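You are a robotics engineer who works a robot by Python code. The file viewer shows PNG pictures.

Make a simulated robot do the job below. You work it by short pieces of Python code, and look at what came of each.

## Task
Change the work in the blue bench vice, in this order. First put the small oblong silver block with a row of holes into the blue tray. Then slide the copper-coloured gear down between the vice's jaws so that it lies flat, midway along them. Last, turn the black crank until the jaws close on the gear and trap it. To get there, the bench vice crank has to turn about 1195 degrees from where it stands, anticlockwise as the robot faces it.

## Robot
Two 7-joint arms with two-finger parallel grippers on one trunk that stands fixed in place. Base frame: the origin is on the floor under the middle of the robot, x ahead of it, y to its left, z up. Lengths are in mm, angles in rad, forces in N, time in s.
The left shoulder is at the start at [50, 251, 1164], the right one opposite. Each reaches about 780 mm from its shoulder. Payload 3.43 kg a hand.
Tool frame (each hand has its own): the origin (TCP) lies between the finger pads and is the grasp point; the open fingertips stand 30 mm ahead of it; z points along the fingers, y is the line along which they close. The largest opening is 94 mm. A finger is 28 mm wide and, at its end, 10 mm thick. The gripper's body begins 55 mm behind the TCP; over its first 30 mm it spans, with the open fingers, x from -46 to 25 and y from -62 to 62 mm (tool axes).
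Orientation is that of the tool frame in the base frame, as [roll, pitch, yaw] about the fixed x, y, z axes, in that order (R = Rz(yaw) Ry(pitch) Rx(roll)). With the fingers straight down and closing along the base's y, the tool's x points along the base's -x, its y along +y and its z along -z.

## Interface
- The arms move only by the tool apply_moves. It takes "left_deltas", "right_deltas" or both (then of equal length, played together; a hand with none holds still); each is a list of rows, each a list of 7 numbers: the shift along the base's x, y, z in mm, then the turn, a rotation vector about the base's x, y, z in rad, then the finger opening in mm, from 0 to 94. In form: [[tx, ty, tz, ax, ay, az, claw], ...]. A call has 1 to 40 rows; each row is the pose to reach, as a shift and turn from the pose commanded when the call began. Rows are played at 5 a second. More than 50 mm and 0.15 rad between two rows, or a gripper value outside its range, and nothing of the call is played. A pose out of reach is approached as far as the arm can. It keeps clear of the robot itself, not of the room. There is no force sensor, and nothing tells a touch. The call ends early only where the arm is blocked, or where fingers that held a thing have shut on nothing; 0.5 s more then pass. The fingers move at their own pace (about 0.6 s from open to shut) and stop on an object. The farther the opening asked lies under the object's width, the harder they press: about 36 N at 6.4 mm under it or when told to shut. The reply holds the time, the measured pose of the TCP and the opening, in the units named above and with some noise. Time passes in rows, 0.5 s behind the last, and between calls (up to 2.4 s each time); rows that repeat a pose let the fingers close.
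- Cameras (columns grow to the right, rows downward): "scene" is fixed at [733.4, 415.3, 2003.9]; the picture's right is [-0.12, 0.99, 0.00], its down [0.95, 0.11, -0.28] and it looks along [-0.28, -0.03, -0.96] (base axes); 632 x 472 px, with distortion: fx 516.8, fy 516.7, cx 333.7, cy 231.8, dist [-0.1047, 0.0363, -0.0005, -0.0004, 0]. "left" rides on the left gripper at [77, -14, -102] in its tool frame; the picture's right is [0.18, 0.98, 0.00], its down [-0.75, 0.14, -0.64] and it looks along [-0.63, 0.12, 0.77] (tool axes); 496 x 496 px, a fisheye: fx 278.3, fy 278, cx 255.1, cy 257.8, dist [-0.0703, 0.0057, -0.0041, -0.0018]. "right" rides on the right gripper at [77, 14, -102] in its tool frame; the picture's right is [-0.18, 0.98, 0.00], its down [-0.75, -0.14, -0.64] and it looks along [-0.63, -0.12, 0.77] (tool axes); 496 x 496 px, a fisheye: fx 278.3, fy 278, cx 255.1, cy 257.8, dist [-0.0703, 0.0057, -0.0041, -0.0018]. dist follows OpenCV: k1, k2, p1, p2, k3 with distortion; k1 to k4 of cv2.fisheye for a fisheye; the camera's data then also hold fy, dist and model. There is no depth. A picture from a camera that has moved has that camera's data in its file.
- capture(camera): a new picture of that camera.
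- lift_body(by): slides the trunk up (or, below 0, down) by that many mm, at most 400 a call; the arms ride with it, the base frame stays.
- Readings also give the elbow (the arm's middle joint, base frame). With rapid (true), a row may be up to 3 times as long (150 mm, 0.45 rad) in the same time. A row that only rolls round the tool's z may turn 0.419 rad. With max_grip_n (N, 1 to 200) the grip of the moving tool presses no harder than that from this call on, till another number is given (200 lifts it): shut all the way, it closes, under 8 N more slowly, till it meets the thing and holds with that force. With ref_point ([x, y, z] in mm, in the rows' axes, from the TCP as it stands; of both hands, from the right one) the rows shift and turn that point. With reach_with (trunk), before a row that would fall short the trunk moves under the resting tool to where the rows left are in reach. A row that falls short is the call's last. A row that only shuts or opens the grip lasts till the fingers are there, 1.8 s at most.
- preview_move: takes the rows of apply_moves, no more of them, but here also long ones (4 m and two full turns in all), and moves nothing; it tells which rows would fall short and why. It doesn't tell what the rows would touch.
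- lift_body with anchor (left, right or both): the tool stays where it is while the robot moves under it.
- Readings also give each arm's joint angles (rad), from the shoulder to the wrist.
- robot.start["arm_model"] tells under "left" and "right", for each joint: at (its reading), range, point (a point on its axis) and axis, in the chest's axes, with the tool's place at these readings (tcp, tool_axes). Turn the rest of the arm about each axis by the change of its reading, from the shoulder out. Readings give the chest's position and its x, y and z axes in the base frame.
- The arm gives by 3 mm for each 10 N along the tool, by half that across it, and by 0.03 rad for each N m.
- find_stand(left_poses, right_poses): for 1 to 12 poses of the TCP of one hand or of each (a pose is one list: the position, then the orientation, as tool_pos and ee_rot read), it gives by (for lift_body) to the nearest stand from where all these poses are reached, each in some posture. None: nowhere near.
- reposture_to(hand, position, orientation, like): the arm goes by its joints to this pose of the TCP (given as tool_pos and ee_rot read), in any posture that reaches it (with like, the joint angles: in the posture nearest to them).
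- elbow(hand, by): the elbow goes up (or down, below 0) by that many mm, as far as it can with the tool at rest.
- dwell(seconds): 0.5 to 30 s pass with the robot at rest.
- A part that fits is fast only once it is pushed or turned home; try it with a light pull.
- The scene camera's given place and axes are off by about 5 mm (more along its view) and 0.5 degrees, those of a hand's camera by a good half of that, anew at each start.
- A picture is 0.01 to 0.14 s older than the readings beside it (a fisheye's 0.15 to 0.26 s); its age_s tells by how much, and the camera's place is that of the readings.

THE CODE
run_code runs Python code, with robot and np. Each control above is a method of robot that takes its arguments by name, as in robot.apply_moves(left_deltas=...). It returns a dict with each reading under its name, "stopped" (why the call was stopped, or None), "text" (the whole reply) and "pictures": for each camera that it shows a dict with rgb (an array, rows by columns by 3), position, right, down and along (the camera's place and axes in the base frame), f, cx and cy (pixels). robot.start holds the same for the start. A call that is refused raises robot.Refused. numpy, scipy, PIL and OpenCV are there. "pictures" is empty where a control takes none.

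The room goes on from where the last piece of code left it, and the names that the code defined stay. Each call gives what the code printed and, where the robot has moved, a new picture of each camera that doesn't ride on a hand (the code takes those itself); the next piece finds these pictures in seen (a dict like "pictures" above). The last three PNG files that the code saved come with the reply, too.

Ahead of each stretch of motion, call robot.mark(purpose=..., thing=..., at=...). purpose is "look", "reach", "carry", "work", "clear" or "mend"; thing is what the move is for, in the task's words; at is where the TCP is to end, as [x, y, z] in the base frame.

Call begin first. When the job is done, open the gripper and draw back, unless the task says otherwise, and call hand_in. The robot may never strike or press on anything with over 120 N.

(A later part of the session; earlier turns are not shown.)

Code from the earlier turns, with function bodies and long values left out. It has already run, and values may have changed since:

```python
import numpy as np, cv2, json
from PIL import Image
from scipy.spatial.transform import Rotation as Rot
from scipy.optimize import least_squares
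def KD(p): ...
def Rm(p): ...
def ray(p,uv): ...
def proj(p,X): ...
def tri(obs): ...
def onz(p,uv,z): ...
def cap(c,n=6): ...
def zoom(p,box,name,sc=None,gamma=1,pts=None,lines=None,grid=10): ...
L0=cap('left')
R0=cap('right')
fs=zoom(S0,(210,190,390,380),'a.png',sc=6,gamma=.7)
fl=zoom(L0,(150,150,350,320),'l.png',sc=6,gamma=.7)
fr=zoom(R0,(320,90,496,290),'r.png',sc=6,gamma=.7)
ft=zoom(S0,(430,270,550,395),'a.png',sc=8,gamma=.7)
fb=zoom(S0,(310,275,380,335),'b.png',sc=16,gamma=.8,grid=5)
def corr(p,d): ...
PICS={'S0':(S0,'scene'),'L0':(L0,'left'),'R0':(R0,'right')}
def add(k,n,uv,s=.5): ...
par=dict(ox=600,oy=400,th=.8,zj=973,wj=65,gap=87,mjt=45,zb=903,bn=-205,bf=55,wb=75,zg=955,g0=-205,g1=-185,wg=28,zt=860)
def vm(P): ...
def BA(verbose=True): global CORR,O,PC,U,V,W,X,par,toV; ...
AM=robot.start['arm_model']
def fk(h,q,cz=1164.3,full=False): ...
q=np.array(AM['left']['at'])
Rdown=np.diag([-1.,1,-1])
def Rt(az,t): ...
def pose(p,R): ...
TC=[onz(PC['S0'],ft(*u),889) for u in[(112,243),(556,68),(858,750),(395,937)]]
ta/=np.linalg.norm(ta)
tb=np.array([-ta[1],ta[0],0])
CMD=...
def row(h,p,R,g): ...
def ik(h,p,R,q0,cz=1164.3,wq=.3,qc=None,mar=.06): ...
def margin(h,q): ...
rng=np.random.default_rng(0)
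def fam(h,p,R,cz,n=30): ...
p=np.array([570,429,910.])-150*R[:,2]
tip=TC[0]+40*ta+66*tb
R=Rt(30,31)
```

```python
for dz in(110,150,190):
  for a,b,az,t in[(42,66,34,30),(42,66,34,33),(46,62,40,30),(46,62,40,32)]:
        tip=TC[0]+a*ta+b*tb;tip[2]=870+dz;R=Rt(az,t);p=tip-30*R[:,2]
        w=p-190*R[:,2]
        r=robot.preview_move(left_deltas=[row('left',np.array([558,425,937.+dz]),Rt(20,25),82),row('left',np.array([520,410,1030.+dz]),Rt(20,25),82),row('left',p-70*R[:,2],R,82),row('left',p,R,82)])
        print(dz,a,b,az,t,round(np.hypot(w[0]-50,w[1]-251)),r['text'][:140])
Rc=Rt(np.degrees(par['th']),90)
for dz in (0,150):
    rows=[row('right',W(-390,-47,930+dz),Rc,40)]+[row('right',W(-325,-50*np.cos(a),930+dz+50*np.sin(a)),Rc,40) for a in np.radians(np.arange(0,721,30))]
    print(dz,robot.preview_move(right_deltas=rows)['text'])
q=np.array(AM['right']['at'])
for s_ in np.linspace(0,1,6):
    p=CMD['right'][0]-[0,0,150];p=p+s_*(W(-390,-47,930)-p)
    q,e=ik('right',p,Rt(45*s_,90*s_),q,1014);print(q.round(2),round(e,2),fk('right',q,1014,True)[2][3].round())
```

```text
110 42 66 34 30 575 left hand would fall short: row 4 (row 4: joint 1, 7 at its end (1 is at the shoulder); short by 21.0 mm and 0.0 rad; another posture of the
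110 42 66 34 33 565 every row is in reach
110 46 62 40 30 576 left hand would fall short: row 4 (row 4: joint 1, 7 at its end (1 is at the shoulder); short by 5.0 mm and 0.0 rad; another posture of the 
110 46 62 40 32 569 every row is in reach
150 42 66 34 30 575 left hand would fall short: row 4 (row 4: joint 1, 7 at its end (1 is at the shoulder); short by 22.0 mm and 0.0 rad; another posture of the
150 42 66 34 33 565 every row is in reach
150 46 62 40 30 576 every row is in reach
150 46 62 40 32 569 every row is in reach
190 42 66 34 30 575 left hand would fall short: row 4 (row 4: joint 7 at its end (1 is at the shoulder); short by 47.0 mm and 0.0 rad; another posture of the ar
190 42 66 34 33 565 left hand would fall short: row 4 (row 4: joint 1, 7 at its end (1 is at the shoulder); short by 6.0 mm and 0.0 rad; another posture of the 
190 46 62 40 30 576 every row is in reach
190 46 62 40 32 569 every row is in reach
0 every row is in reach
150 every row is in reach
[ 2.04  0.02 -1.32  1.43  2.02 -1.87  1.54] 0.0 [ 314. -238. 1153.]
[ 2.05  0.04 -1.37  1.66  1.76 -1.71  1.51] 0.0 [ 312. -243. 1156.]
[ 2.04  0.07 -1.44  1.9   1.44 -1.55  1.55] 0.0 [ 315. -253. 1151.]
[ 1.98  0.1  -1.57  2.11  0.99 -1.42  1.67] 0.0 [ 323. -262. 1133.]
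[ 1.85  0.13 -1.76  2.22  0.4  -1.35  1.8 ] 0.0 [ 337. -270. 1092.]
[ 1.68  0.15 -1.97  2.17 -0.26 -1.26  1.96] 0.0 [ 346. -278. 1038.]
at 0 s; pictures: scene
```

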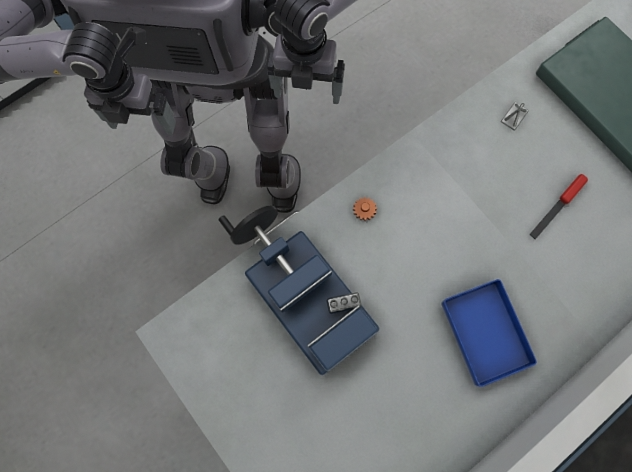

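```python
k,res=tri([(PC['S0'],np.array([270,171.])),(PC['L0'],np.array([209,50.])),(PC['R0'],np.array([285,22.]))]);print(k,res,toV(k))
for h in CMD: print(h,toV(CMD[h][0]))
k,res=tri([(PC['S0'],np.array(fs(520,135))),(PC['R0'],np.array(fr(372,45)))]);print(k,res,toV(k))
```

```text
[116.4 159.1 486. ] [ 0.9 -0.7 -0.3 -0.5 -0.3  1.5] [-541.21271358  177.85953058  486.        ]
left [-335.99175038  200.6326784  1210.3       ]
right [-470.27313507  -67.82493413 1204.9       ]
[336.7 288.9 775.1] [ 0.4 -0.4 -0.3  0.4] [-293.30439226  115.23689714  775.1       ]
at 0 s; pictures: none, as the robot has not moved
```

```python
robot.mark(purpose='reach',thing='small oblong silver block with a row of holes',at=[563,426,937])
r=robot.lift_body(by=-140);print(r['text']);LAST=r
L1=cap('left');R1=cap('right')
Image.fromarray(L1['rgb']).resize((992,992),Image.BICUBIC).save('l.png')
Image.fromarray(R1['rgb']).resize((992,992),Image.BICUBIC).save('r.png')
```

```text
clock: 2.3
left_tool_pos: [246.9, 318.9, 1071.6]
left_ee_rot: [-3.141, 0.003, -3.139]
left_grip_width: 93.9
left_joint angles: [0.295, 2.231, 0.347, 2.142, -0.667, 1.7, -2.487]
left_elbow: [13.5, 482.6, 1208.6]
right_tool_pos: [339.9, 34.8, 1066.3]
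right_ee_rot: [3.14, 0.0, 3.141]
right_grip_width: 94.2
right_joint angles: [2.042, 0.019, -1.318, 1.429, 2.023, -1.868, 1.539]
right_elbow: [312.7, -240.9, 1163.1]
trunk travel left (down, up): [-239.0, 193.0]
chest position: [1.1, 0.8, 1023.5]
chest axes: [[1.0, 0.0, 0.0], [0.0, 1.0, 0.0], [0.0, 0.0, 1.0]]
at 2 s; pictures: scene, l.png, r.png
```

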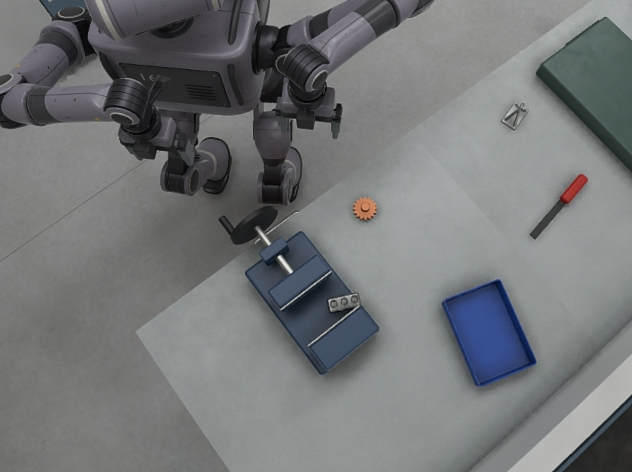

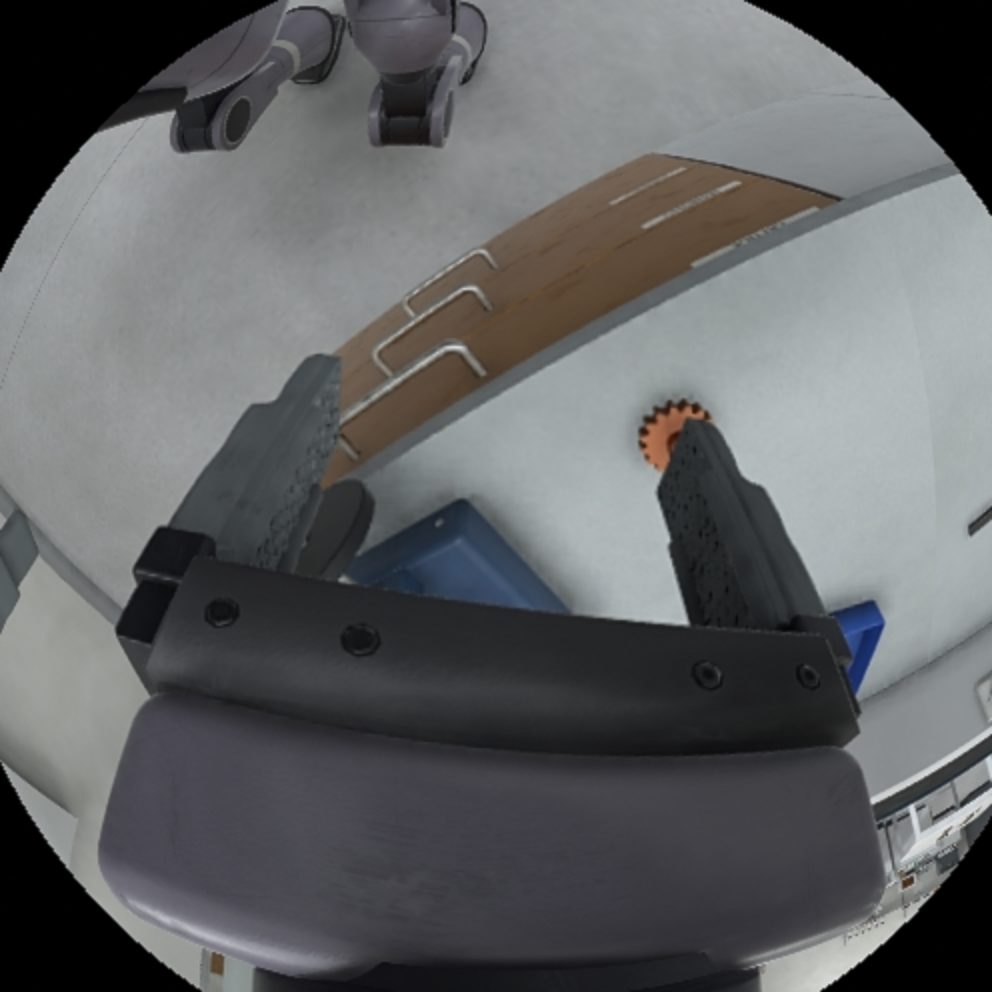

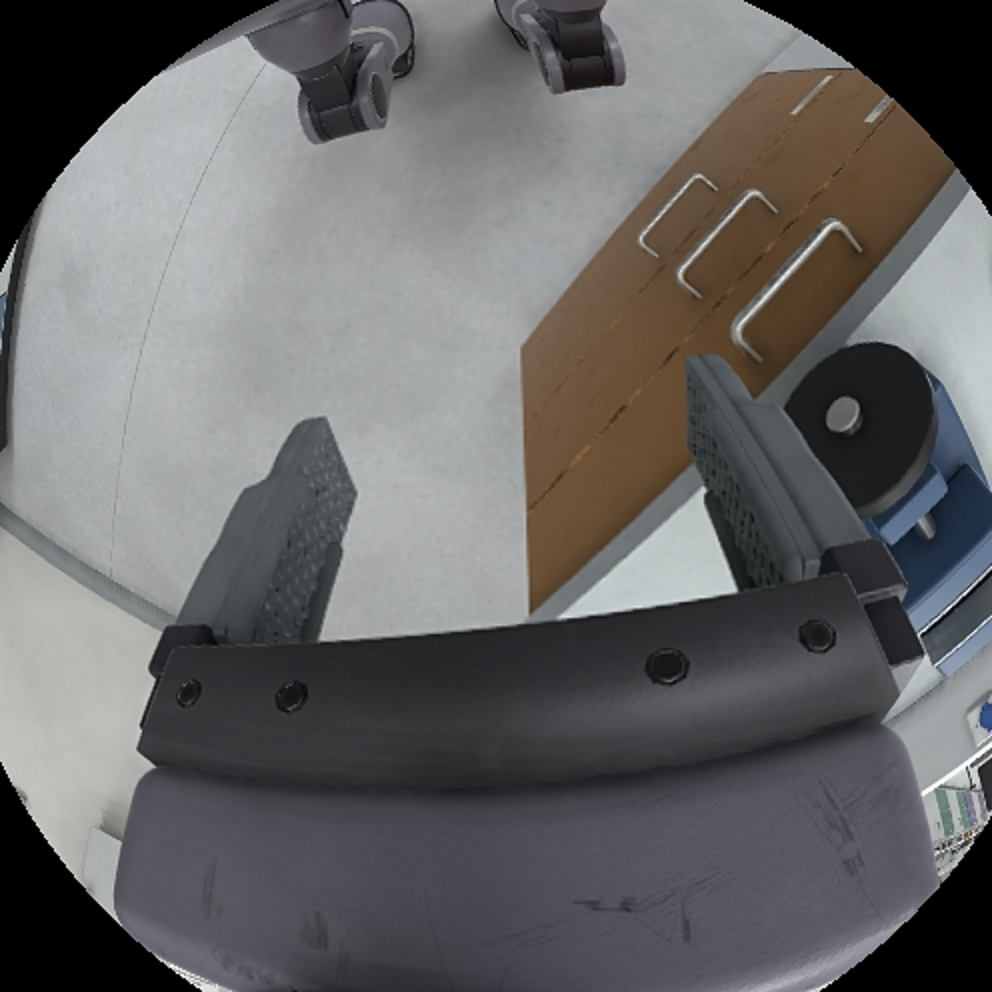

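```python
from scipy.spatial.transform import Slerp
def meas(r,h): return np.array(r[h+'_tool_pos'],float),Rot.from_euler('xyz',r[h+'_ee_rot']).as_matrix()
CMD={h:meas(LAST,h) for h in CMD};GR={'left':94.,'right':94.}
def path(h,wps,step=38,rstep=.11,blend=30,nmin=3):
    """wps: (p,R,g); rounded corners, eased ends"""
    Ps=np.array([CMD[h][0]]+[w[0] for w in wps],float);Rs=Rot.from_matrix([CMD[h][1]]+[w[1] for w in wps]);Gs=[GR[h]]+[w[2] for w in wps]
    d=np.maximum(np.linalg.norm(np.diff(Ps,axis=0),axis=1),(Rs[1:]*Rs[:-1].inv()).magnitude()*step/rstep)
    s=np.r_[0,np.cumsum(np.maximum(d,1e-3))];L=s[-1];sl=Slerp(s,Rs)
    n=max(nmin,int(np.ceil(L/step))+2)
    v=np.minimum(1,np.minimum(np.arange(1,n+1)/2.5,np.arange(n,0,-1)/3.5));ss=np.minimum(np.cumsum(v)/v.sum()*L,L)
    out=[]
    for x in ss:
        b=min(blend,x,L-x);xs=np.clip(x+np.linspace(-b,b,15),0,L)
        out.append((np.array([np.interp(xs,s,Ps[:,i]).mean() for i in range(3)]),sl(xs).mean().as_matrix(),float(np.interp(x,s,Gs))))
    return out
def play(h,pl,preview=False,**kw):
    global LAST
    rows=[row(h,*w) for w in pl]
    if preview:
        t=robot.preview_move(**{h+'_deltas':rows})['text'];print(len(rows),t);return t.startswith('every')
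    r=robot.apply_moves(**{h+'_deltas':rows},**kw);LAST=r
    CMD[h]=(np.array(pl[-1][0],float),pl[-1][1]);GR[h]=pl[-1][2]
    p,R=meas(r,h)
    print('t',r['clock'],'stopped',r['stopped'],'pos',p,'err',(p-CMD[h][0]).round(1),Rot.from_matrix(R@CMD[h][1].T).as_rotvec().round(3),'grip',r[h+'_grip_width'],'q',r[h+'_joint angles'],'chest',r['chest position'])
    if r['stopped']: print(r['text'])
    return r
def full(p,name): Image.fromarray(p['rgb']).resize((992,992),Image.BICUBIC).save(name)
Rg=Rt(19.5,25);tip=np.array([570.2,428.9,910])+6*np.array([.94,.33,0])
pre=tip-135*Rg[:,2]
pl=path('left',[(tip-180*Rg[:,2],Rg,84),(pre,Rg,84)])
print(np.round([w[0] for w in pl]))
if play('left',pl,preview=True):
    robot.mark(purpose='reach',thing='small oblong silver block with a row of holes',at=list(map(float,tip-30*Rg[:,2])))
    play('left',pl)
    L2=cap('left');full(L2,'l.png')
```

```text
[[ 260.  323. 1072.]
 [ 287.  332. 1072.]
 [ 321.  344. 1072.]
 [ 355.  355. 1072.]
 [ 388.  366. 1072.]
 [ 422.  378. 1073.]
 [ 455.  389. 1073.]
 [ 488.  400. 1071.]
 [ 509.  407. 1058.]
 [ 518.  410. 1042.]
 [ 522.  412. 1032.]]
11 every row is in reach
t 5.0 stopped None pos [ 521.5  412.6 1031.2] err [-0.6  0.8 -1.2] [-0.002  0.003  0.004] grip 84.0 q [-0.473, 2.368, 0.483, 1.501, -1.143, 1.155, -2.443] chest [-0.3, -0.2, 1024.0]
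at 5 s; pictures: scene, l.png
```

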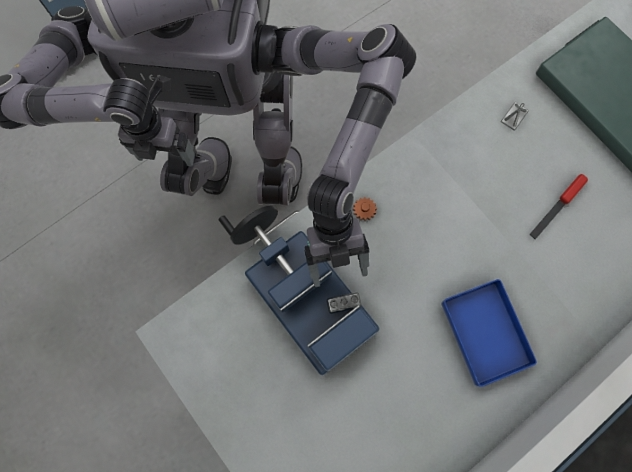

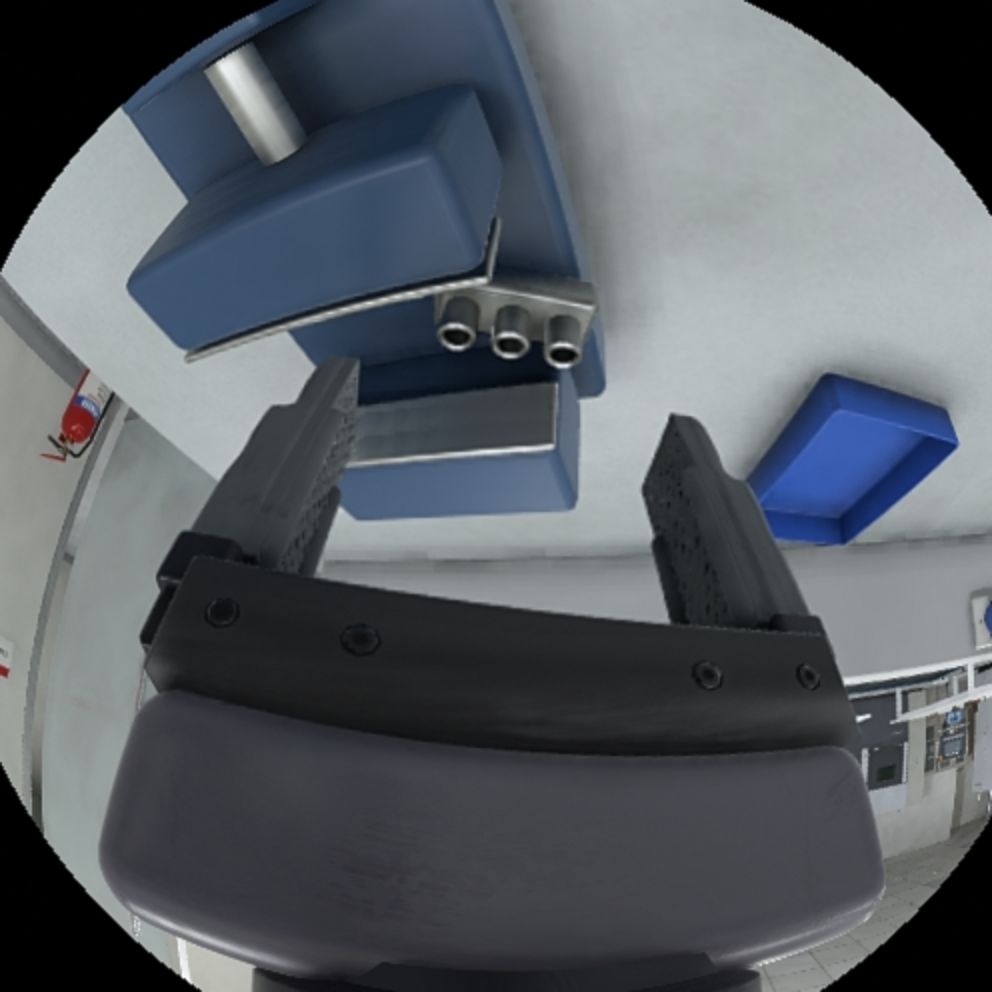

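```python
PICS['L1']=(L1,'left');PICS['R1']=(R1,'right');PICS['L2']=(L2,'left')
q=corr(L2,CORR['left'])
g1=zoom(q,(200,95,320,235),'a.png',sc=8,gamma=.7,pts=np.array(list(X.values())))
g2=zoom(q,(50,10,320,270),'b.png',sc=4,gamma=.7,pts=np.array(list(X.values())))
g3=zoom(q,(310,170,496,290),'c.png',sc=6,gamma=.7,pts=np.array(TC))
```

```text
a.png (200, 95, 320, 235) 8
b.png (50, 10, 320, 270) 4
c.png (310, 170, 496, 290) 6
at 5 s; pictures: a.png, b.png, c.png
```

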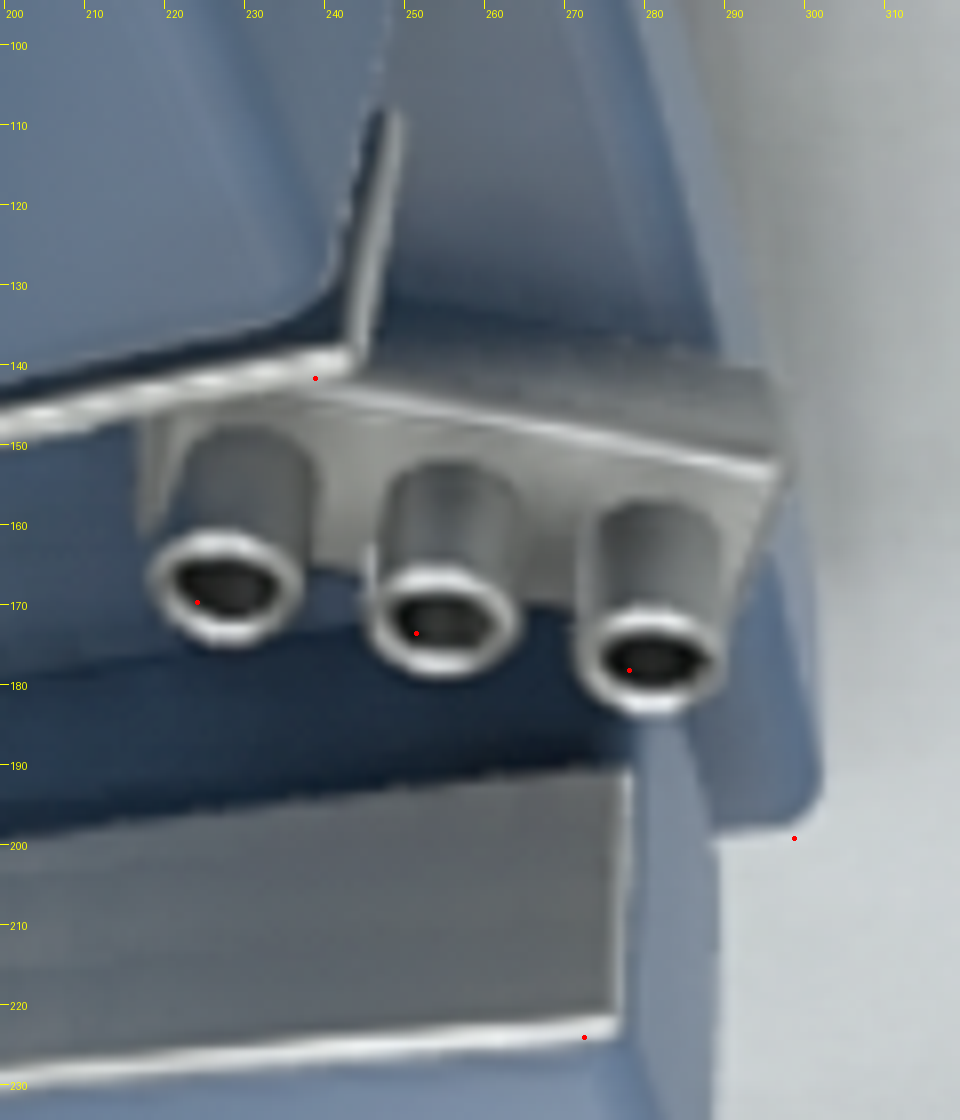

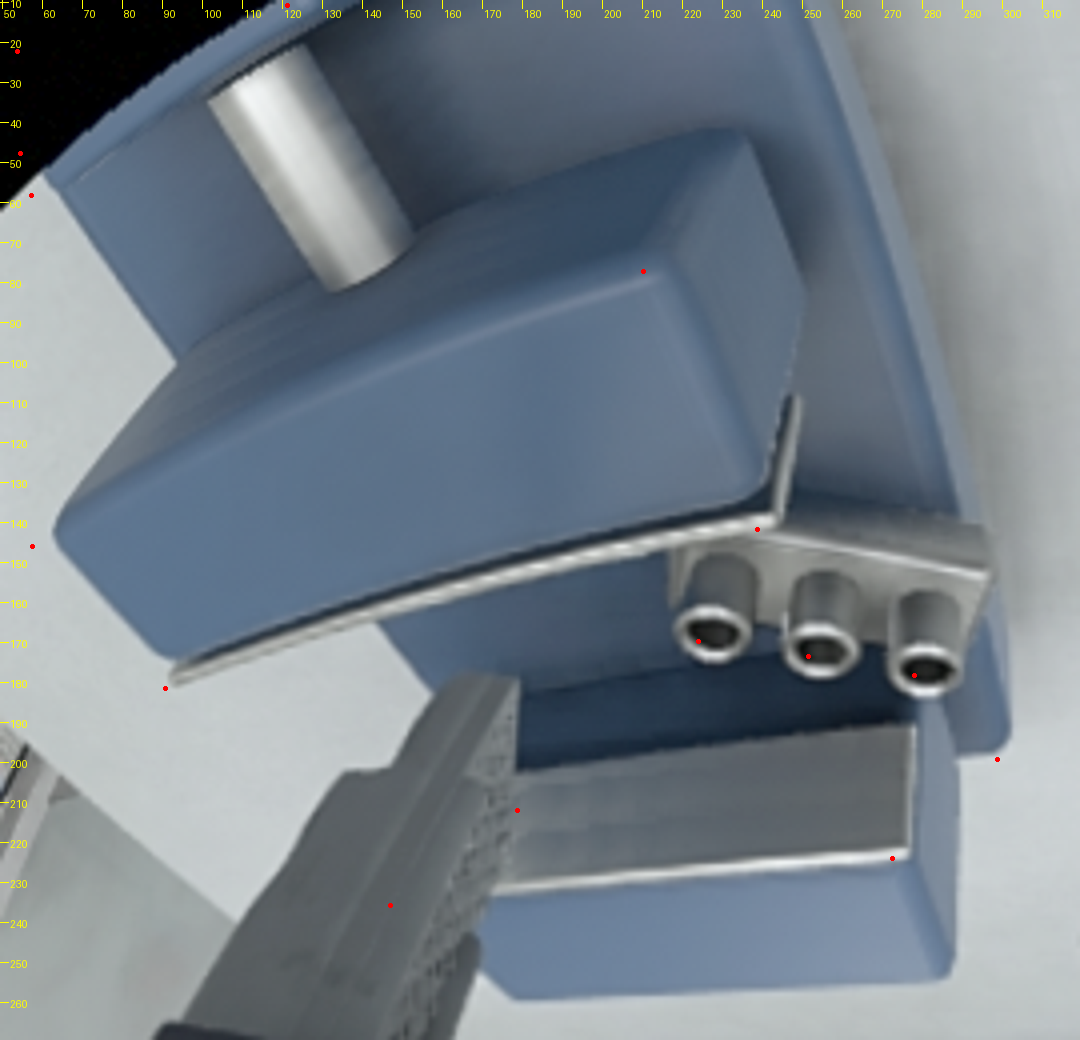

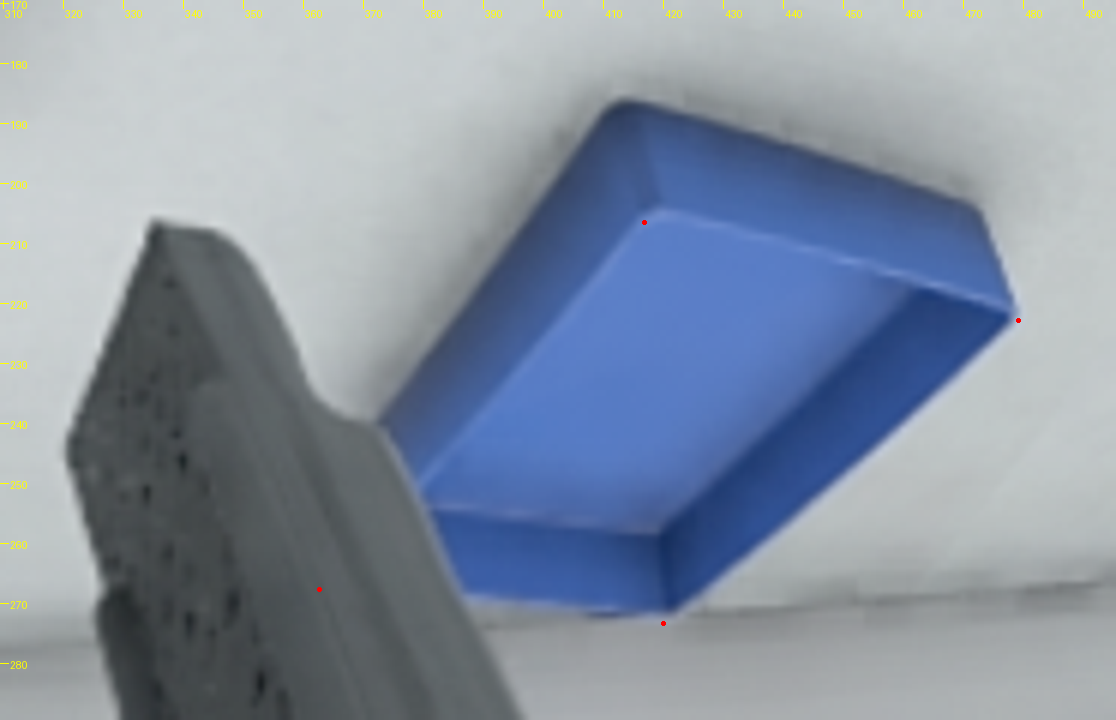

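```python
add('tube1','L2',g1(226,589),.3);add('tube2','L2',g1(443,622),.3);add('tube3','L2',g1(653,661),.3)
add('mj_front_L','L2',g1(360,367));add('fj_front_L','L2',g1(619,1022));add('mj_front_R','L2',g2(172,683))
add('mj_back_L','L2',g2(660,272),1.5);add('mj_back_R','L2',g2(49,535),2);add('bed_far_L','L2',g1(815,822),1.5)
add('tray_NL','L2',g3(1017,314),.7)
add('tray_NR','L2',g3(655,209),.7);add('tray_NR','S0',ft(116,245),.7)
add('tray_FL','L2',g3(670,616),.7);add('tray_FL','S0',ft(853,748),.7)
add('tray_NRb','L2',g3(620,98),.7);add('tray_NRb','S0',ft(93,263),.7)
add('tray_FLi','L2',g3(660,533),.7);add('tray_FLi','S0',ft(797,735),.7)
add('blk_NLt','L2',g1(782,470),.5);add('blk_NLt','S0',fb(772,290),.7);add('blk_NLt','L0',fl(868,812),.7)
add('tray_NL','L1',(442,310),.8);add('base_bot_nearL','L1',(232,248.6),.6);add('file_tip','L1',(484,265),1)
BA()
def tool_of(p,h):
    # tool pose from a hand picture's nominal pose
    sg=1 if h=='left' else -1
    p0=L0 if h=='left' else R0
    Rtool0=Rot.from_euler('xyz',robot.start[h+'_ee_rot']).as_matrix()
    return None
pt,Rt_=meas(LAST,'left')
print('cam in tool',Rt_.T@(L2['position']-pt),(Rm(L2)@Rt_).round(3))
pt0,Rt0=meas(robot.start,'left');print('cam in tool',Rt0.T@(L0['position']-pt0),(Rm(L0)@Rt0).round(3))
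tips=np.array([[14,42,30],[-14,42,30],[14,-42,30]])
print(proj(L2,pt+tips@Rt_.T),proj(PC['L2'],pt+tips@Rt_.T),g3(154,218),g3(66,447),g2(519,678))
```

```text
{'ox': (625.585, 2.232), 'oy': (414.393, 1.991), 'th': (0.783, 0.003), 'zj': (969.521, 2.198), 'wj': (63.583, 0.481), 'gap': (88.794, 0.919), 'mjt': (46.12, 0.868), 'zb': (897.701, 2.776), 'bn': (-214.519, 1.187), 'bf': (60.929, 1.331), 'wb': (76.706, 0.552), 'zg': (951.054, 2.546), 'g0': (-217.328, 1.2), 'g1': (-196.043, 1.226), 'wg': (28.562, 0.393), 'zt': (856.541, 2.967)}
scene [ 1.4488  0.2621  2.338  -0.0013 -0.0108  0.0042]
left [-1.2384  0.0783 -0.9737 -0.0016 -0.0027  0.003 ]
right [-0.236  -0.9585  2.5328 -0.001   0.0015  0.001 ]
blk_NLt [546.7 456.4 917.8] [-26.3  85.4 917.8]
file_tip [355.  853.9 856.2] [118.4 502.4 856.2]
gear_hub_top [335.6 454.  875.5] [-177.6  232.7  875.5]
gear_top_c [336.3 454.2 860.2] [-177.   232.3  860.2]
handle_end [419.8 143.3 927. ] [-337.1  -46.9  927. ]
tab_corner [682.3 -21.  849.1] [-267.  -348.6  849.1]
tray_FL [647.7 857.8 885.5] [328.5 298.6 885.5]
tray_FLi [643.8 852.9 857.3] [322.3 297.9 857.3]
tray_NL [472.8 767.8 886.6] [141.  358.3 886.6]
tray_NR [534.  649.1 883.4] [100.7 231.  883.4]
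tray_NRb [534.2 649.5 851.3] [101.2 231.1 851.3]
tube1 [577.5 409.4 937.3] [-37.6  30.4 937.3]
tube2 [569.7 430.2 937.4] [-28.5  50.6 937.4]
tube3 [562.7 451.  937. ] [-18.8  70.3 937. ]
  res brg_near_R L0 [-0.1  1.2]
  res brg_far_R S0 [0.8 1.1]
  res mj_back_L L2 [ 2.1 -2.4]
  res mj_back_R L2 [-1.9  1.3]
  res blk_NLt L0 [-0.7 -1.4]
cam in tool [  76.85483121  -13.7827657  -102.37636588] [[ 0.184  0.983  0.   ]
 [-0.753  0.141 -0.643]
 [-0.632  0.119  0.766]]
cam in tool [  77.82549832  -14.55923665 -104.22533492] [[ 0.181  0.983 -0.001]
 [-0.755  0.139 -0.641]
 [-0.63   0.117  0.768]]
[[332.72551345 204.18599282]
 [317.76819684 243.30092655]
 [180.65495396 178.7929537 ]] [[334.42283836 204.72192727]
 [319.31341288 243.47718534]
 [183.6183122  178.76682059]] (335.1666666666667, 205.83333333333334) (320.5, 244.0) (179.25, 179.0)
at 5 s; pictures: none, as the robot has not moved
```

```python
def on_tool_x(p,uv,x=14):
    o,d=ray(p,uv);o=Rt_.T@(o-pt);d=Rt_.T@d;return (o+d*(x-o[0])/d[0]).round(1)
for uv in[g3(154,218),g3(225,230),g3(320,405),g3(375,422),g3(520,715),(403,307),g2(519,678),g2(450,673),g2(388,767),g2(345,772),g2(185,1020),(89,265),(78,290)]: print(np.round(uv,1),on_tool_x(PC['L2'],uv))
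bc=(X['tube1']+X['tube2']+X['tube3'])/3;bc[2]=0;ba=X['tube3']-X['tube1'];ba[2]=0;ba/=np.linalg.norm(ba);bw=np.array([ba[1],-ba[0],0]);baz=np.degrees(np.arctan2(bw[1],bw[0]));print(bc,baz)
def boxl(c,e1,e2,z0,z1):
    cs=[c+a*e1+b*e2 for a,b in[(1,1),(1,-1),(-1,-1),(-1,1),(1,1)]];Z=np.array([0,0,1.])
    L=[]
    for i in range(4):
        for z in(z0,z1):L.append(np.linspace(cs[i]+z*Z,cs[i+1]+z*Z,10))
        L.append(np.linspace(cs[i]+z0*Z,cs[i]+z1*Z,6))
    return L
L=boxl(bc,33*ba,14*bw,899,918)+boxl(W(26,0,0),24*U,65*V,898,969)+boxl(W(-113,0,0),22*U,65*V,898,969)
zoom(PC['L2'],(170,30,320,270),'a.png',sc=5,gamma=.7,lines=L)
def cloud(g):
    out=[]
    for (x0,x1),(y0,y1),(z0,z1) in[((-14,14),(g/2,g/2+11),(0,30)),((-14,14),(g/2,g/2+17),(-55,0)),((-46,25),(0,62),(-85,-55))]:
        G_=np.stack(np.meshgrid(np.linspace(x0,x1,8),np.linspace(y0,y1,8),np.linspace(z0,z1,30)),-1).reshape(-1,3)
        out.append(np.r_[G_,G_*[1,-1,1]])
    return out
def sdf(Pv,lo,hi):
    d=np.maximum(np.array(lo)-Pv,Pv-np.array(hi));return (np.linalg.norm(np.maximum(d,0),axis=1)+np.minimum(d.max(1),0)).min().round(1)
def clear(p,R,g):
    o=[]
    for C in cloud(g):
        Pw=p+C@R.T;Pv=np.c_[(Pw-O)@U,(Pw-O)@V,Pw[:,2]]
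        o.append([sdf(Pv,[-135,-65,890],[-par['gap'],65,par['zj']]),sdf(Pv,[0,-65,890],[52,65,par['zj']]),sdf(Pv,[-215,-77,850],[61,77,par['zb']])])
    return np.array(o).tolist()
for t,c0,z in[(25,6,909),(25,8,909),(24,7,909),(26,8,909)]:
    R=Rt(baz,t);tip=bc+c0*bw+[0,0,z];print(t,c0,z,clear(tip-30*R[:,2],R,80))
```

```text
[335.2 205.8] [14.  42.1 28.8]
[347.  207.8] [14.  50.  29.8]
[362.8 237. ] [14.  50.5  1.3]
[372.  239.8] [14.  55.7  0.5]
[396.2 288.7] [ 14.   56.  -33.3]
[403 307] [ 14.   55.3 -43.4]
[179.2 179. ] [ 14.  -44.2  29.1]
[162.  177.8] [ 14.  -53.8  28.3]
[146.5 201.2] [ 14.  -53.4   2. ]
[135.8 202.5] [ 14.  -58.1  -0.2]
[ 95.8 264.5] [ 14.  -58.3 -42.6]
[ 89 265] [ 14.  -60.8 -43.4]
[ 78 290] [ 14.  -59.7 -55. ]
[569.95358498 430.20034458   0.        ] 19.640256296542987
a.png (170, 30, 320, 270) 5
25 6 909 [[21.3, 13.7, 5.4], [2.0, 19.9, 32.6], [6.0, 35.9, 77.8]]
25 8 909 [[23.1, 12.8, 5.4], [3.7, 18.6, 32.6], [6.0, 35.0, 77.8]]
24 7 909 [[22.5, 13.2, 5.6], [4.0, 18.9, 33.0], [7.0, 34.8, 78.8]]
26 8 909 [[22.7, 12.9, 5.2], [2.5, 19.0, 32.1], [4.9, 35.6, 76.7]]
at 5 s; pictures: a.png
```

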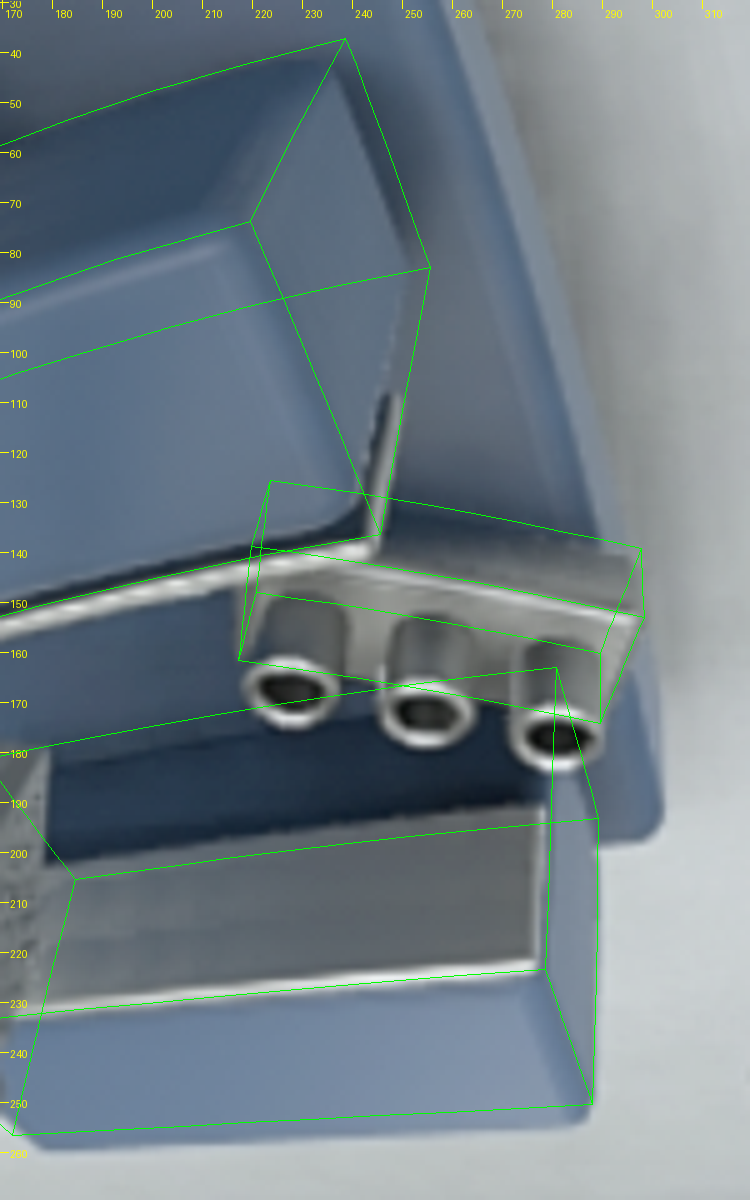

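```python
Rg=Rt(baz,24.5);tip=bc+8*bw+[0,0,909];pg=tip-30*Rg[:,2]
off=np.array([-.5,.7,-1.0])
pl=path('left',[(pg-70*Rg[:,2]-off,Rg,80),(pg-off,Rg,80)],step=22)
if play('left',pl,preview=True):
    play('left',pl)
    L3=cap('left');PICS['L3']=(L3,'left')
    print(pg,clear(*meas(LAST,'left'),80))
    h1=zoom(corr(L3,CORR['left']),(100,80,420,330),'a.png',sc=4,gamma=.7,pts=np.array(list(X.values())),grid=20)
```

```text
7 every row is in reach
t 6.8 stopped None pos [565.8 428.6 936.7] err [-0.5  0.6 -0.6] [-0.     0.003  0.   ] grip 81.0 q [-0.745, 2.389, 0.475, 1.393, -1.178, 0.946, -2.459] chest [-0.3, -0.2, 1024.0]
[565.77114649 428.70773319 936.29883813] [[23.2, 12.7, 5.9], [4.5, 18.4, 33.2], [6.9, 35.0, 78.8]]
a.png (100, 80, 420, 330) 4
at 7 s; pictures: scene, a.png
```

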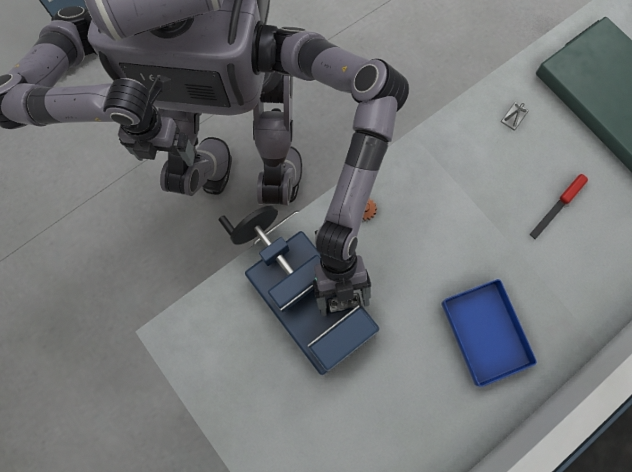

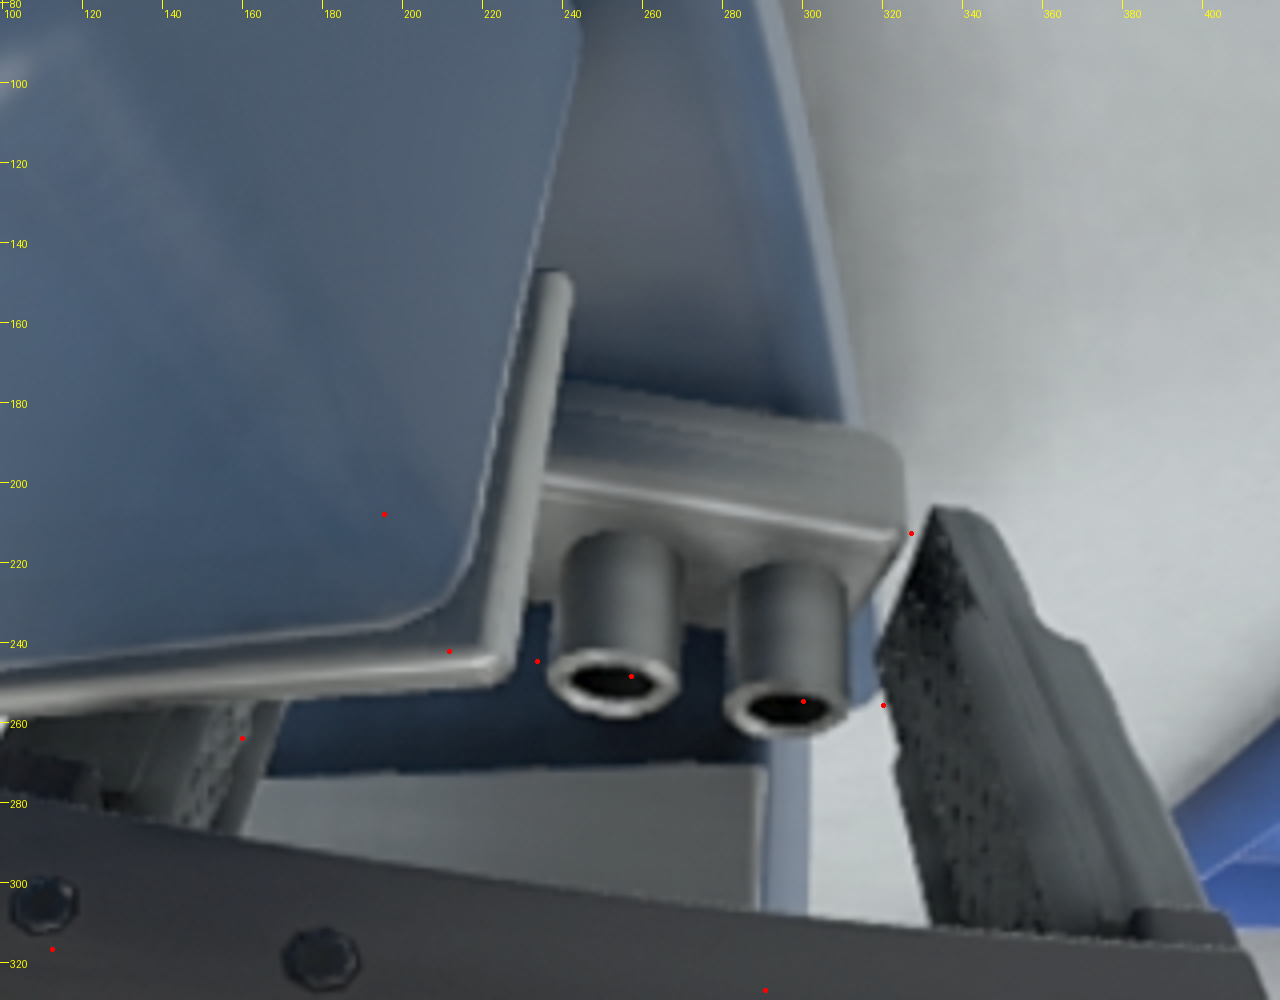

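```python
add('tube2','L3',h1(615,683),.4);add('tube3','L3',h1(787,709),.4);add('blk_NLt','L3',h1(903,535),1);add('mj_front_L','L3',h1(512,676),2)
BA()
ta=X['tray_FL']-X['tray_NL'];ta[2]=0;ta/=np.linalg.norm(ta);tb=np.array([-ta[1],ta[0],0]);T0=X['tray_NR']*[1,1,0]
print(np.degrees(np.arctan2(ta[1],ta[0])),(X['tray_NL']-T0)@tb)
def trayclear(p,R,g):
    o=[]
    for C in cloud(g):
        Pw=p+C@R.T;Pv=np.c_[(Pw-T0)@ta,(Pw-T0)@tb,Pw[:,2]]
        o.append([sdf(Pv,[-2,0,850],[2,134,886]),sdf(Pv,[0,-2,850],[195,2,886]),sdf(Pv,[0,131,850],[195,135,886])])
    return np.array(o).tolist()
for a,b,az,t in[(46,64,40,29),(46,64,40,30),(48,64,42,30),(48,65,40,31),(48,65,40,32)]:
    R=Rt(az,t);p=T0+a*ta+b*tb+[0,0,869]-30*R[:,2]
    print(a,b,az,t,trayclear(p,R,78))
    pl=path('left',[(pg+[0,0,100]-18*bw,Rg,0),(p+[0,0,95]-25*ta,R,0),(p,R,0)])
    play('left',pl,preview=True)
```

```text
{'ox': (626.186, 2.025), 'oy': (413.309, 1.799), 'th': (0.781, 0.003), 'zj': (970.539, 1.908), 'wj': (63.549, 0.422), 'gap': (88.621, 0.859), 'mjt': (46.104, 0.863), 'zb': (898.858, 2.393), 'bn': (-214.195, 1.11), 'bf': (60.852, 1.305), 'wb': (76.584, 0.522), 'zg': (952.121, 2.228), 'g0': (-217.028, 1.123), 'g1': (-195.739, 1.159), 'wg': (28.537, 0.389), 'zt': (857.572, 2.621)}
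scene [ 1.1598  0.3868  2.835  -0.001  -0.0103  0.002 ]
left [-0.6841  0.2877 -0.8824  0.0002 -0.0003  0.0026]
right [-0.1892 -0.5026  2.448  -0.0003  0.0022  0.    ]
blk_NLt [547.6 455.7 918.4] [-26.   85.5 918.4]
file_tip [356.8 852.8 856.6] [118.1 501.7 856.6]
gear_hub_top [336.7 453.4 876.4] [-177.4  232.3  876.4]
gear_top_c [337.4 453.5 861.2] [-176.8  231.9  861.2]
handle_end [420.2 143.  928.2] [-336.6  -47.   928.2]
tab_corner [682.  -21.5 850.8] [-266.5 -348.1  850.8]
tray_FL [649.3 855.5 887.1] [327.8 297.7 887.1]
tray_FLi [645.4 850.6 859. ] [321.5 297.  859. ]
tray_NL [474.3 766.6 887.3] [140.9 357.8 887.3]
tray_NR [535.4 647.6 884.7] [100.5 230.3 884.7]
tray_NRb [535.7 648.  852.7] [101.  230.4 852.7]
tube1 [578.2 408.4 938.5] [-37.5  30.3 938.5]
tube2 [570.4 429.1 938.6] [-28.5  50.5 938.6]
tube3 [563.4 449.7 938.4] [-19.   70.1 938.4]
  res brg_near_R L0 [-0.1  1.2]
  res brg_far_R S0 [0.8 1.1]
  res mj_back_L L2 [ 2.2 -2.4]
  res mj_back_R L2 [-2.1  1.3]
  res blk_NLt L0 [-0.6 -1.5]
  res mj_front_L L3 [-1.3 -0.4]
26.947702575428274 133.70466877313058
46 64 40 29 [[7.1, 7.5, 15.5], [5.8, 2.8, 18.1], [45.3, 45.4, 57.5]]
15 left hand would fall short: row 15 (row 15: joint 1, 7 at its end (1 is at the shoulder); short by 12.0 mm and 0.0 rad; another posture of the arm reaches the last pose; with reach_with the robot looks for a place from which the rows are in reach)
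46 64 40 30 [[6.6, 7.4, 15.6], [5.3, 2.4, 18.0], [44.2, 44.3, 57.1]]
15 every row is in reach
48 64 42 30 [[7.1, 6.9, 15.6], [5.6, 2.2, 19.0], [44.1, 44.2, 57.9]]
15 every row is in reach
48 65 40 31 [[8.1, 8.2, 14.6], [6.5, 2.7, 17.1], [43.0, 43.1, 55.7]]
15 every row is in reach
48 65 40 32 [[7.7, 8.1, 14.6], [5.9, 2.4, 17.0], [41.9, 42.1, 55.4]]
15 every row is in reach
at 7 s; pictures: scene
```

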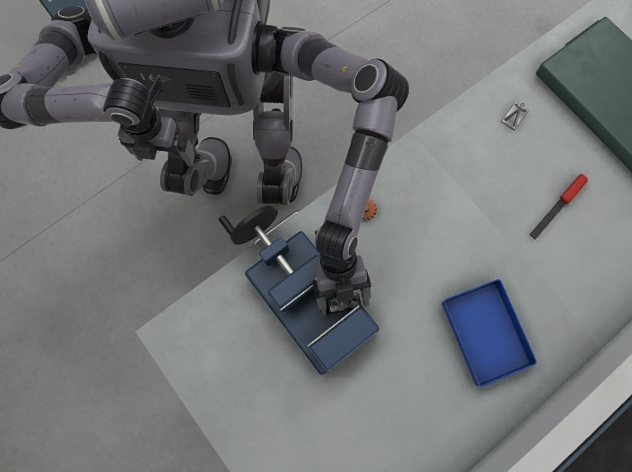

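```python
Rp=Rt(40,31.5);pp=T0+48*ta+69*tb+[0,0,869]-30*Rp[:,2]
r=play('left',[(CMD['left'][0],CMD['left'][1],0)],max_grip_n=25)
w=r['left_grip_width']
if 58<w<72:
    robot.mark(purpose='carry',thing='small oblong silver block into the blue tray',at=list(map(float,pp)))
    pl=path('left',[(pg+[0,0,105]-22*bw,Rg,0),(pp+[0,0,115]-25*ta,Rp,0),(pp+[0,0,45]-8*ta,Rp,0)],step=32)
    if play('left',pl,preview=True):
        play('left',pl)
L4=cap('left');PICS['L4']=(L4,'left');full(L4,'l.png')
h2=zoom(corr(L4,CORR['left']),(100,60,420,330),'a.png',sc=4,gamma=.7,pts=np.array(list(X.values())),grid=20)
```

```text
t 8.4 stopped None pos [565.7 428.8 936.6] err [-0.6  0.8 -0.7] [-0.     0.003  0.   ] grip 69.5 q [-0.745, 2.389, 0.473, 1.395, -1.18, 0.946, -2.459] chest [-0.3, -0.2, 1024.0]
17 every row is in reach
t 12.3 stopped None pos [526.4 718.1 939.1] err [-1.4  0.9 -0.5] [-0.005  0.005 -0.002] grip 69.5 q [-1.054, 2.192, 0.557, 0.546, -1.009, 1.004, -2.986] chest [0.3, -0.1, 1023.5]
a.png (100, 60, 420, 330) 4
at 12 s; pictures: scene, l.png, a.png
```

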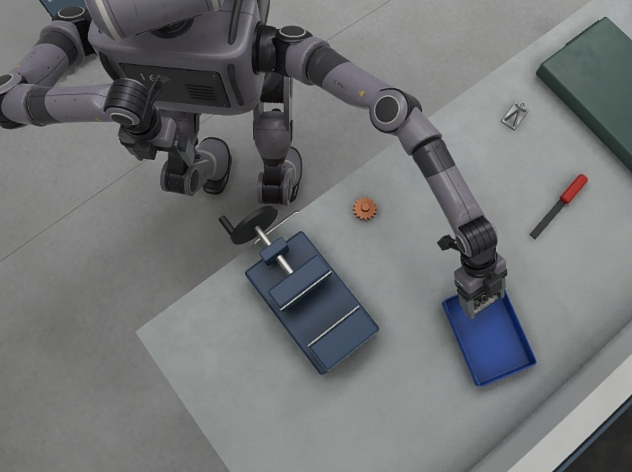

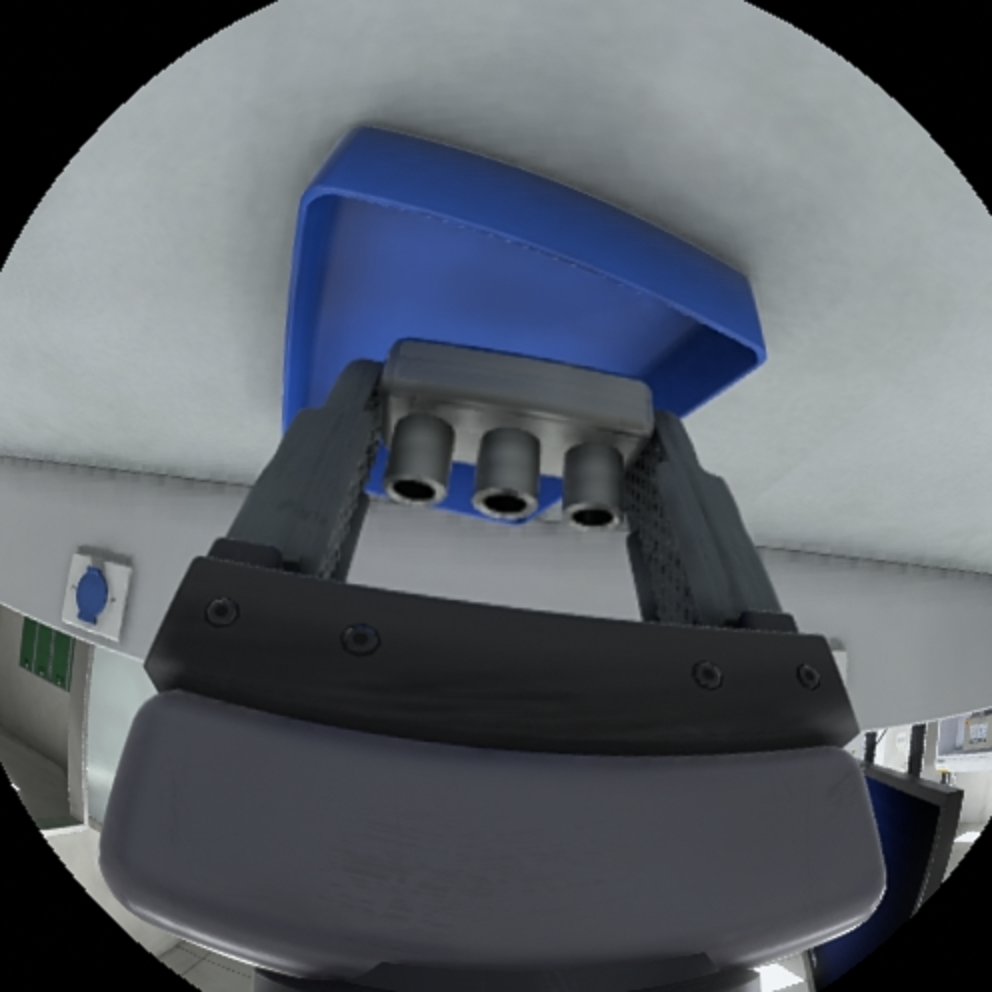

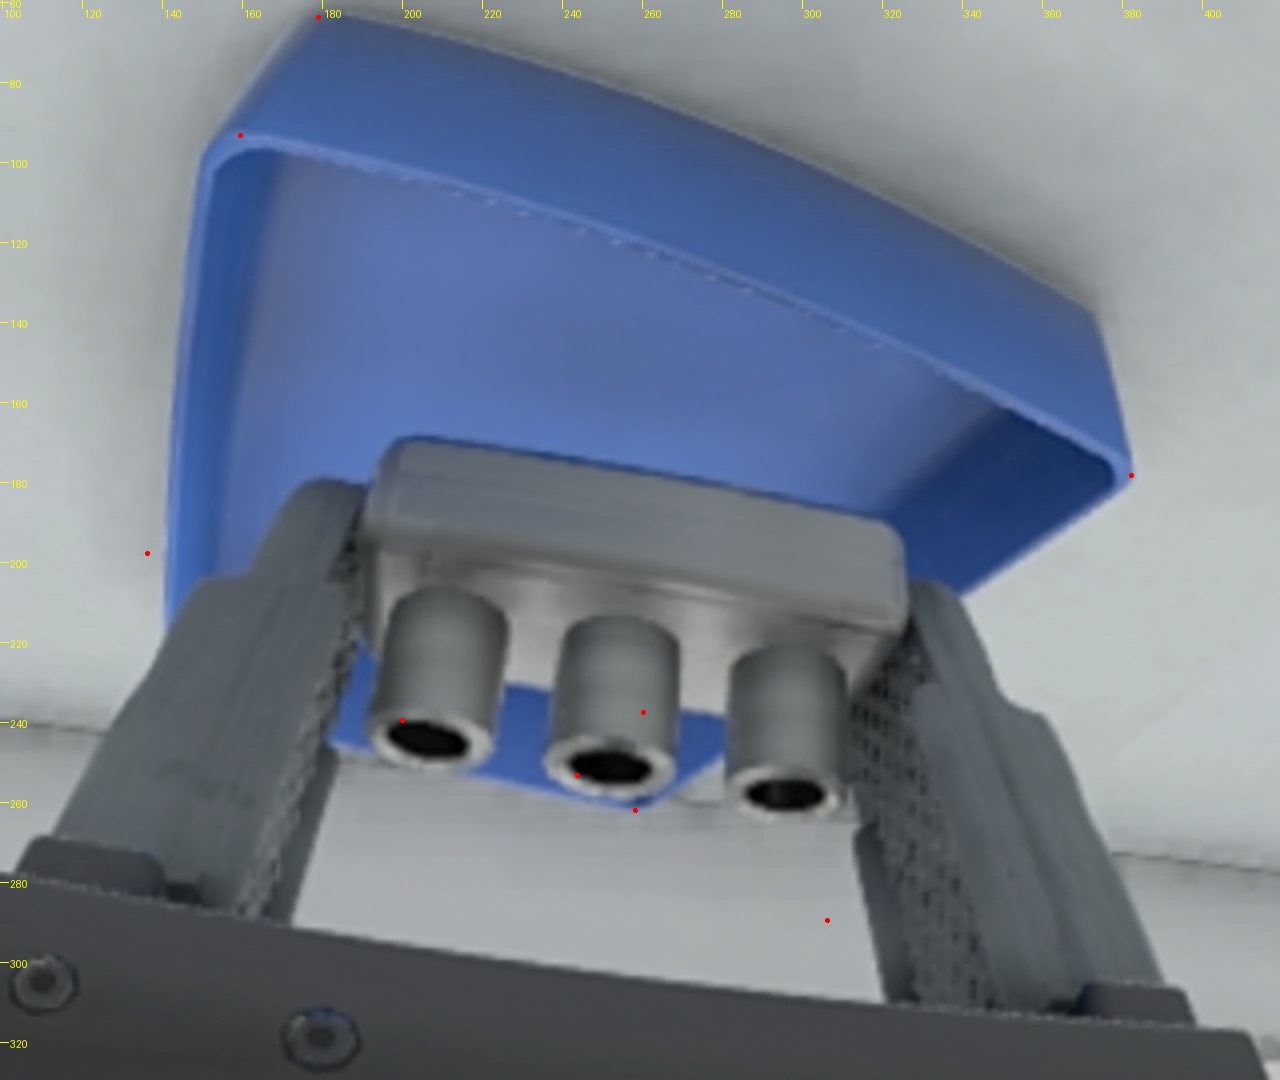

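```python
pl=path('left',[(pp+[0.5,0,-1],Rp,0)],step=14)
if play('left',pl,preview=True):
    r=play('left',pl)
    if not r['stopped'] and np.linalg.norm(meas(r,'left')[0]-CMD['left'][0])<4:
        robot.mark(purpose='clear',thing='small oblong silver block in the blue tray',at=list(map(float,pp+[0,0,70]-20*ta)))
        play('left',[(CMD['left'][0],Rp,81)])
L5=cap('left');PICS['L5']=(L5,'left');full(L5,'l.png')
S1=cap('scene')
zg=zoom(PC['S0'],(345,190,385,230),'a.png',sc=24,grid=5)
zg2=zoom(PC['R0'],(440,92,484,136),'b.png',sc=22,grid=5)
```

```text
6 every row is in reach
t 14.0 stopped None pos [533.2 719.7 893.7] err [-2.2 -1.1  0.1] [ 0.004 -0.002 -0.001] grip 69.5 q [-1.152, 2.213, 0.449, 0.541, -0.845, 0.878, -3.005] chest [0.4, -0.1, 1023.3]
t 15.0 stopped None pos [533.3 719.6 894. ] err [-2.1 -1.2  0.4] [ 0.004 -0.002 -0.001] grip 80.6 q [-1.155, 2.215, 0.452, 0.538, -0.843, 0.88, -3.007] chest [0.2, -0.3, 1023.3]
a.png (345, 190, 385, 230) 24
b.png (440, 92, 484, 136) 22
at 15 s; pictures: scene, l.png, a.png, b.png
```

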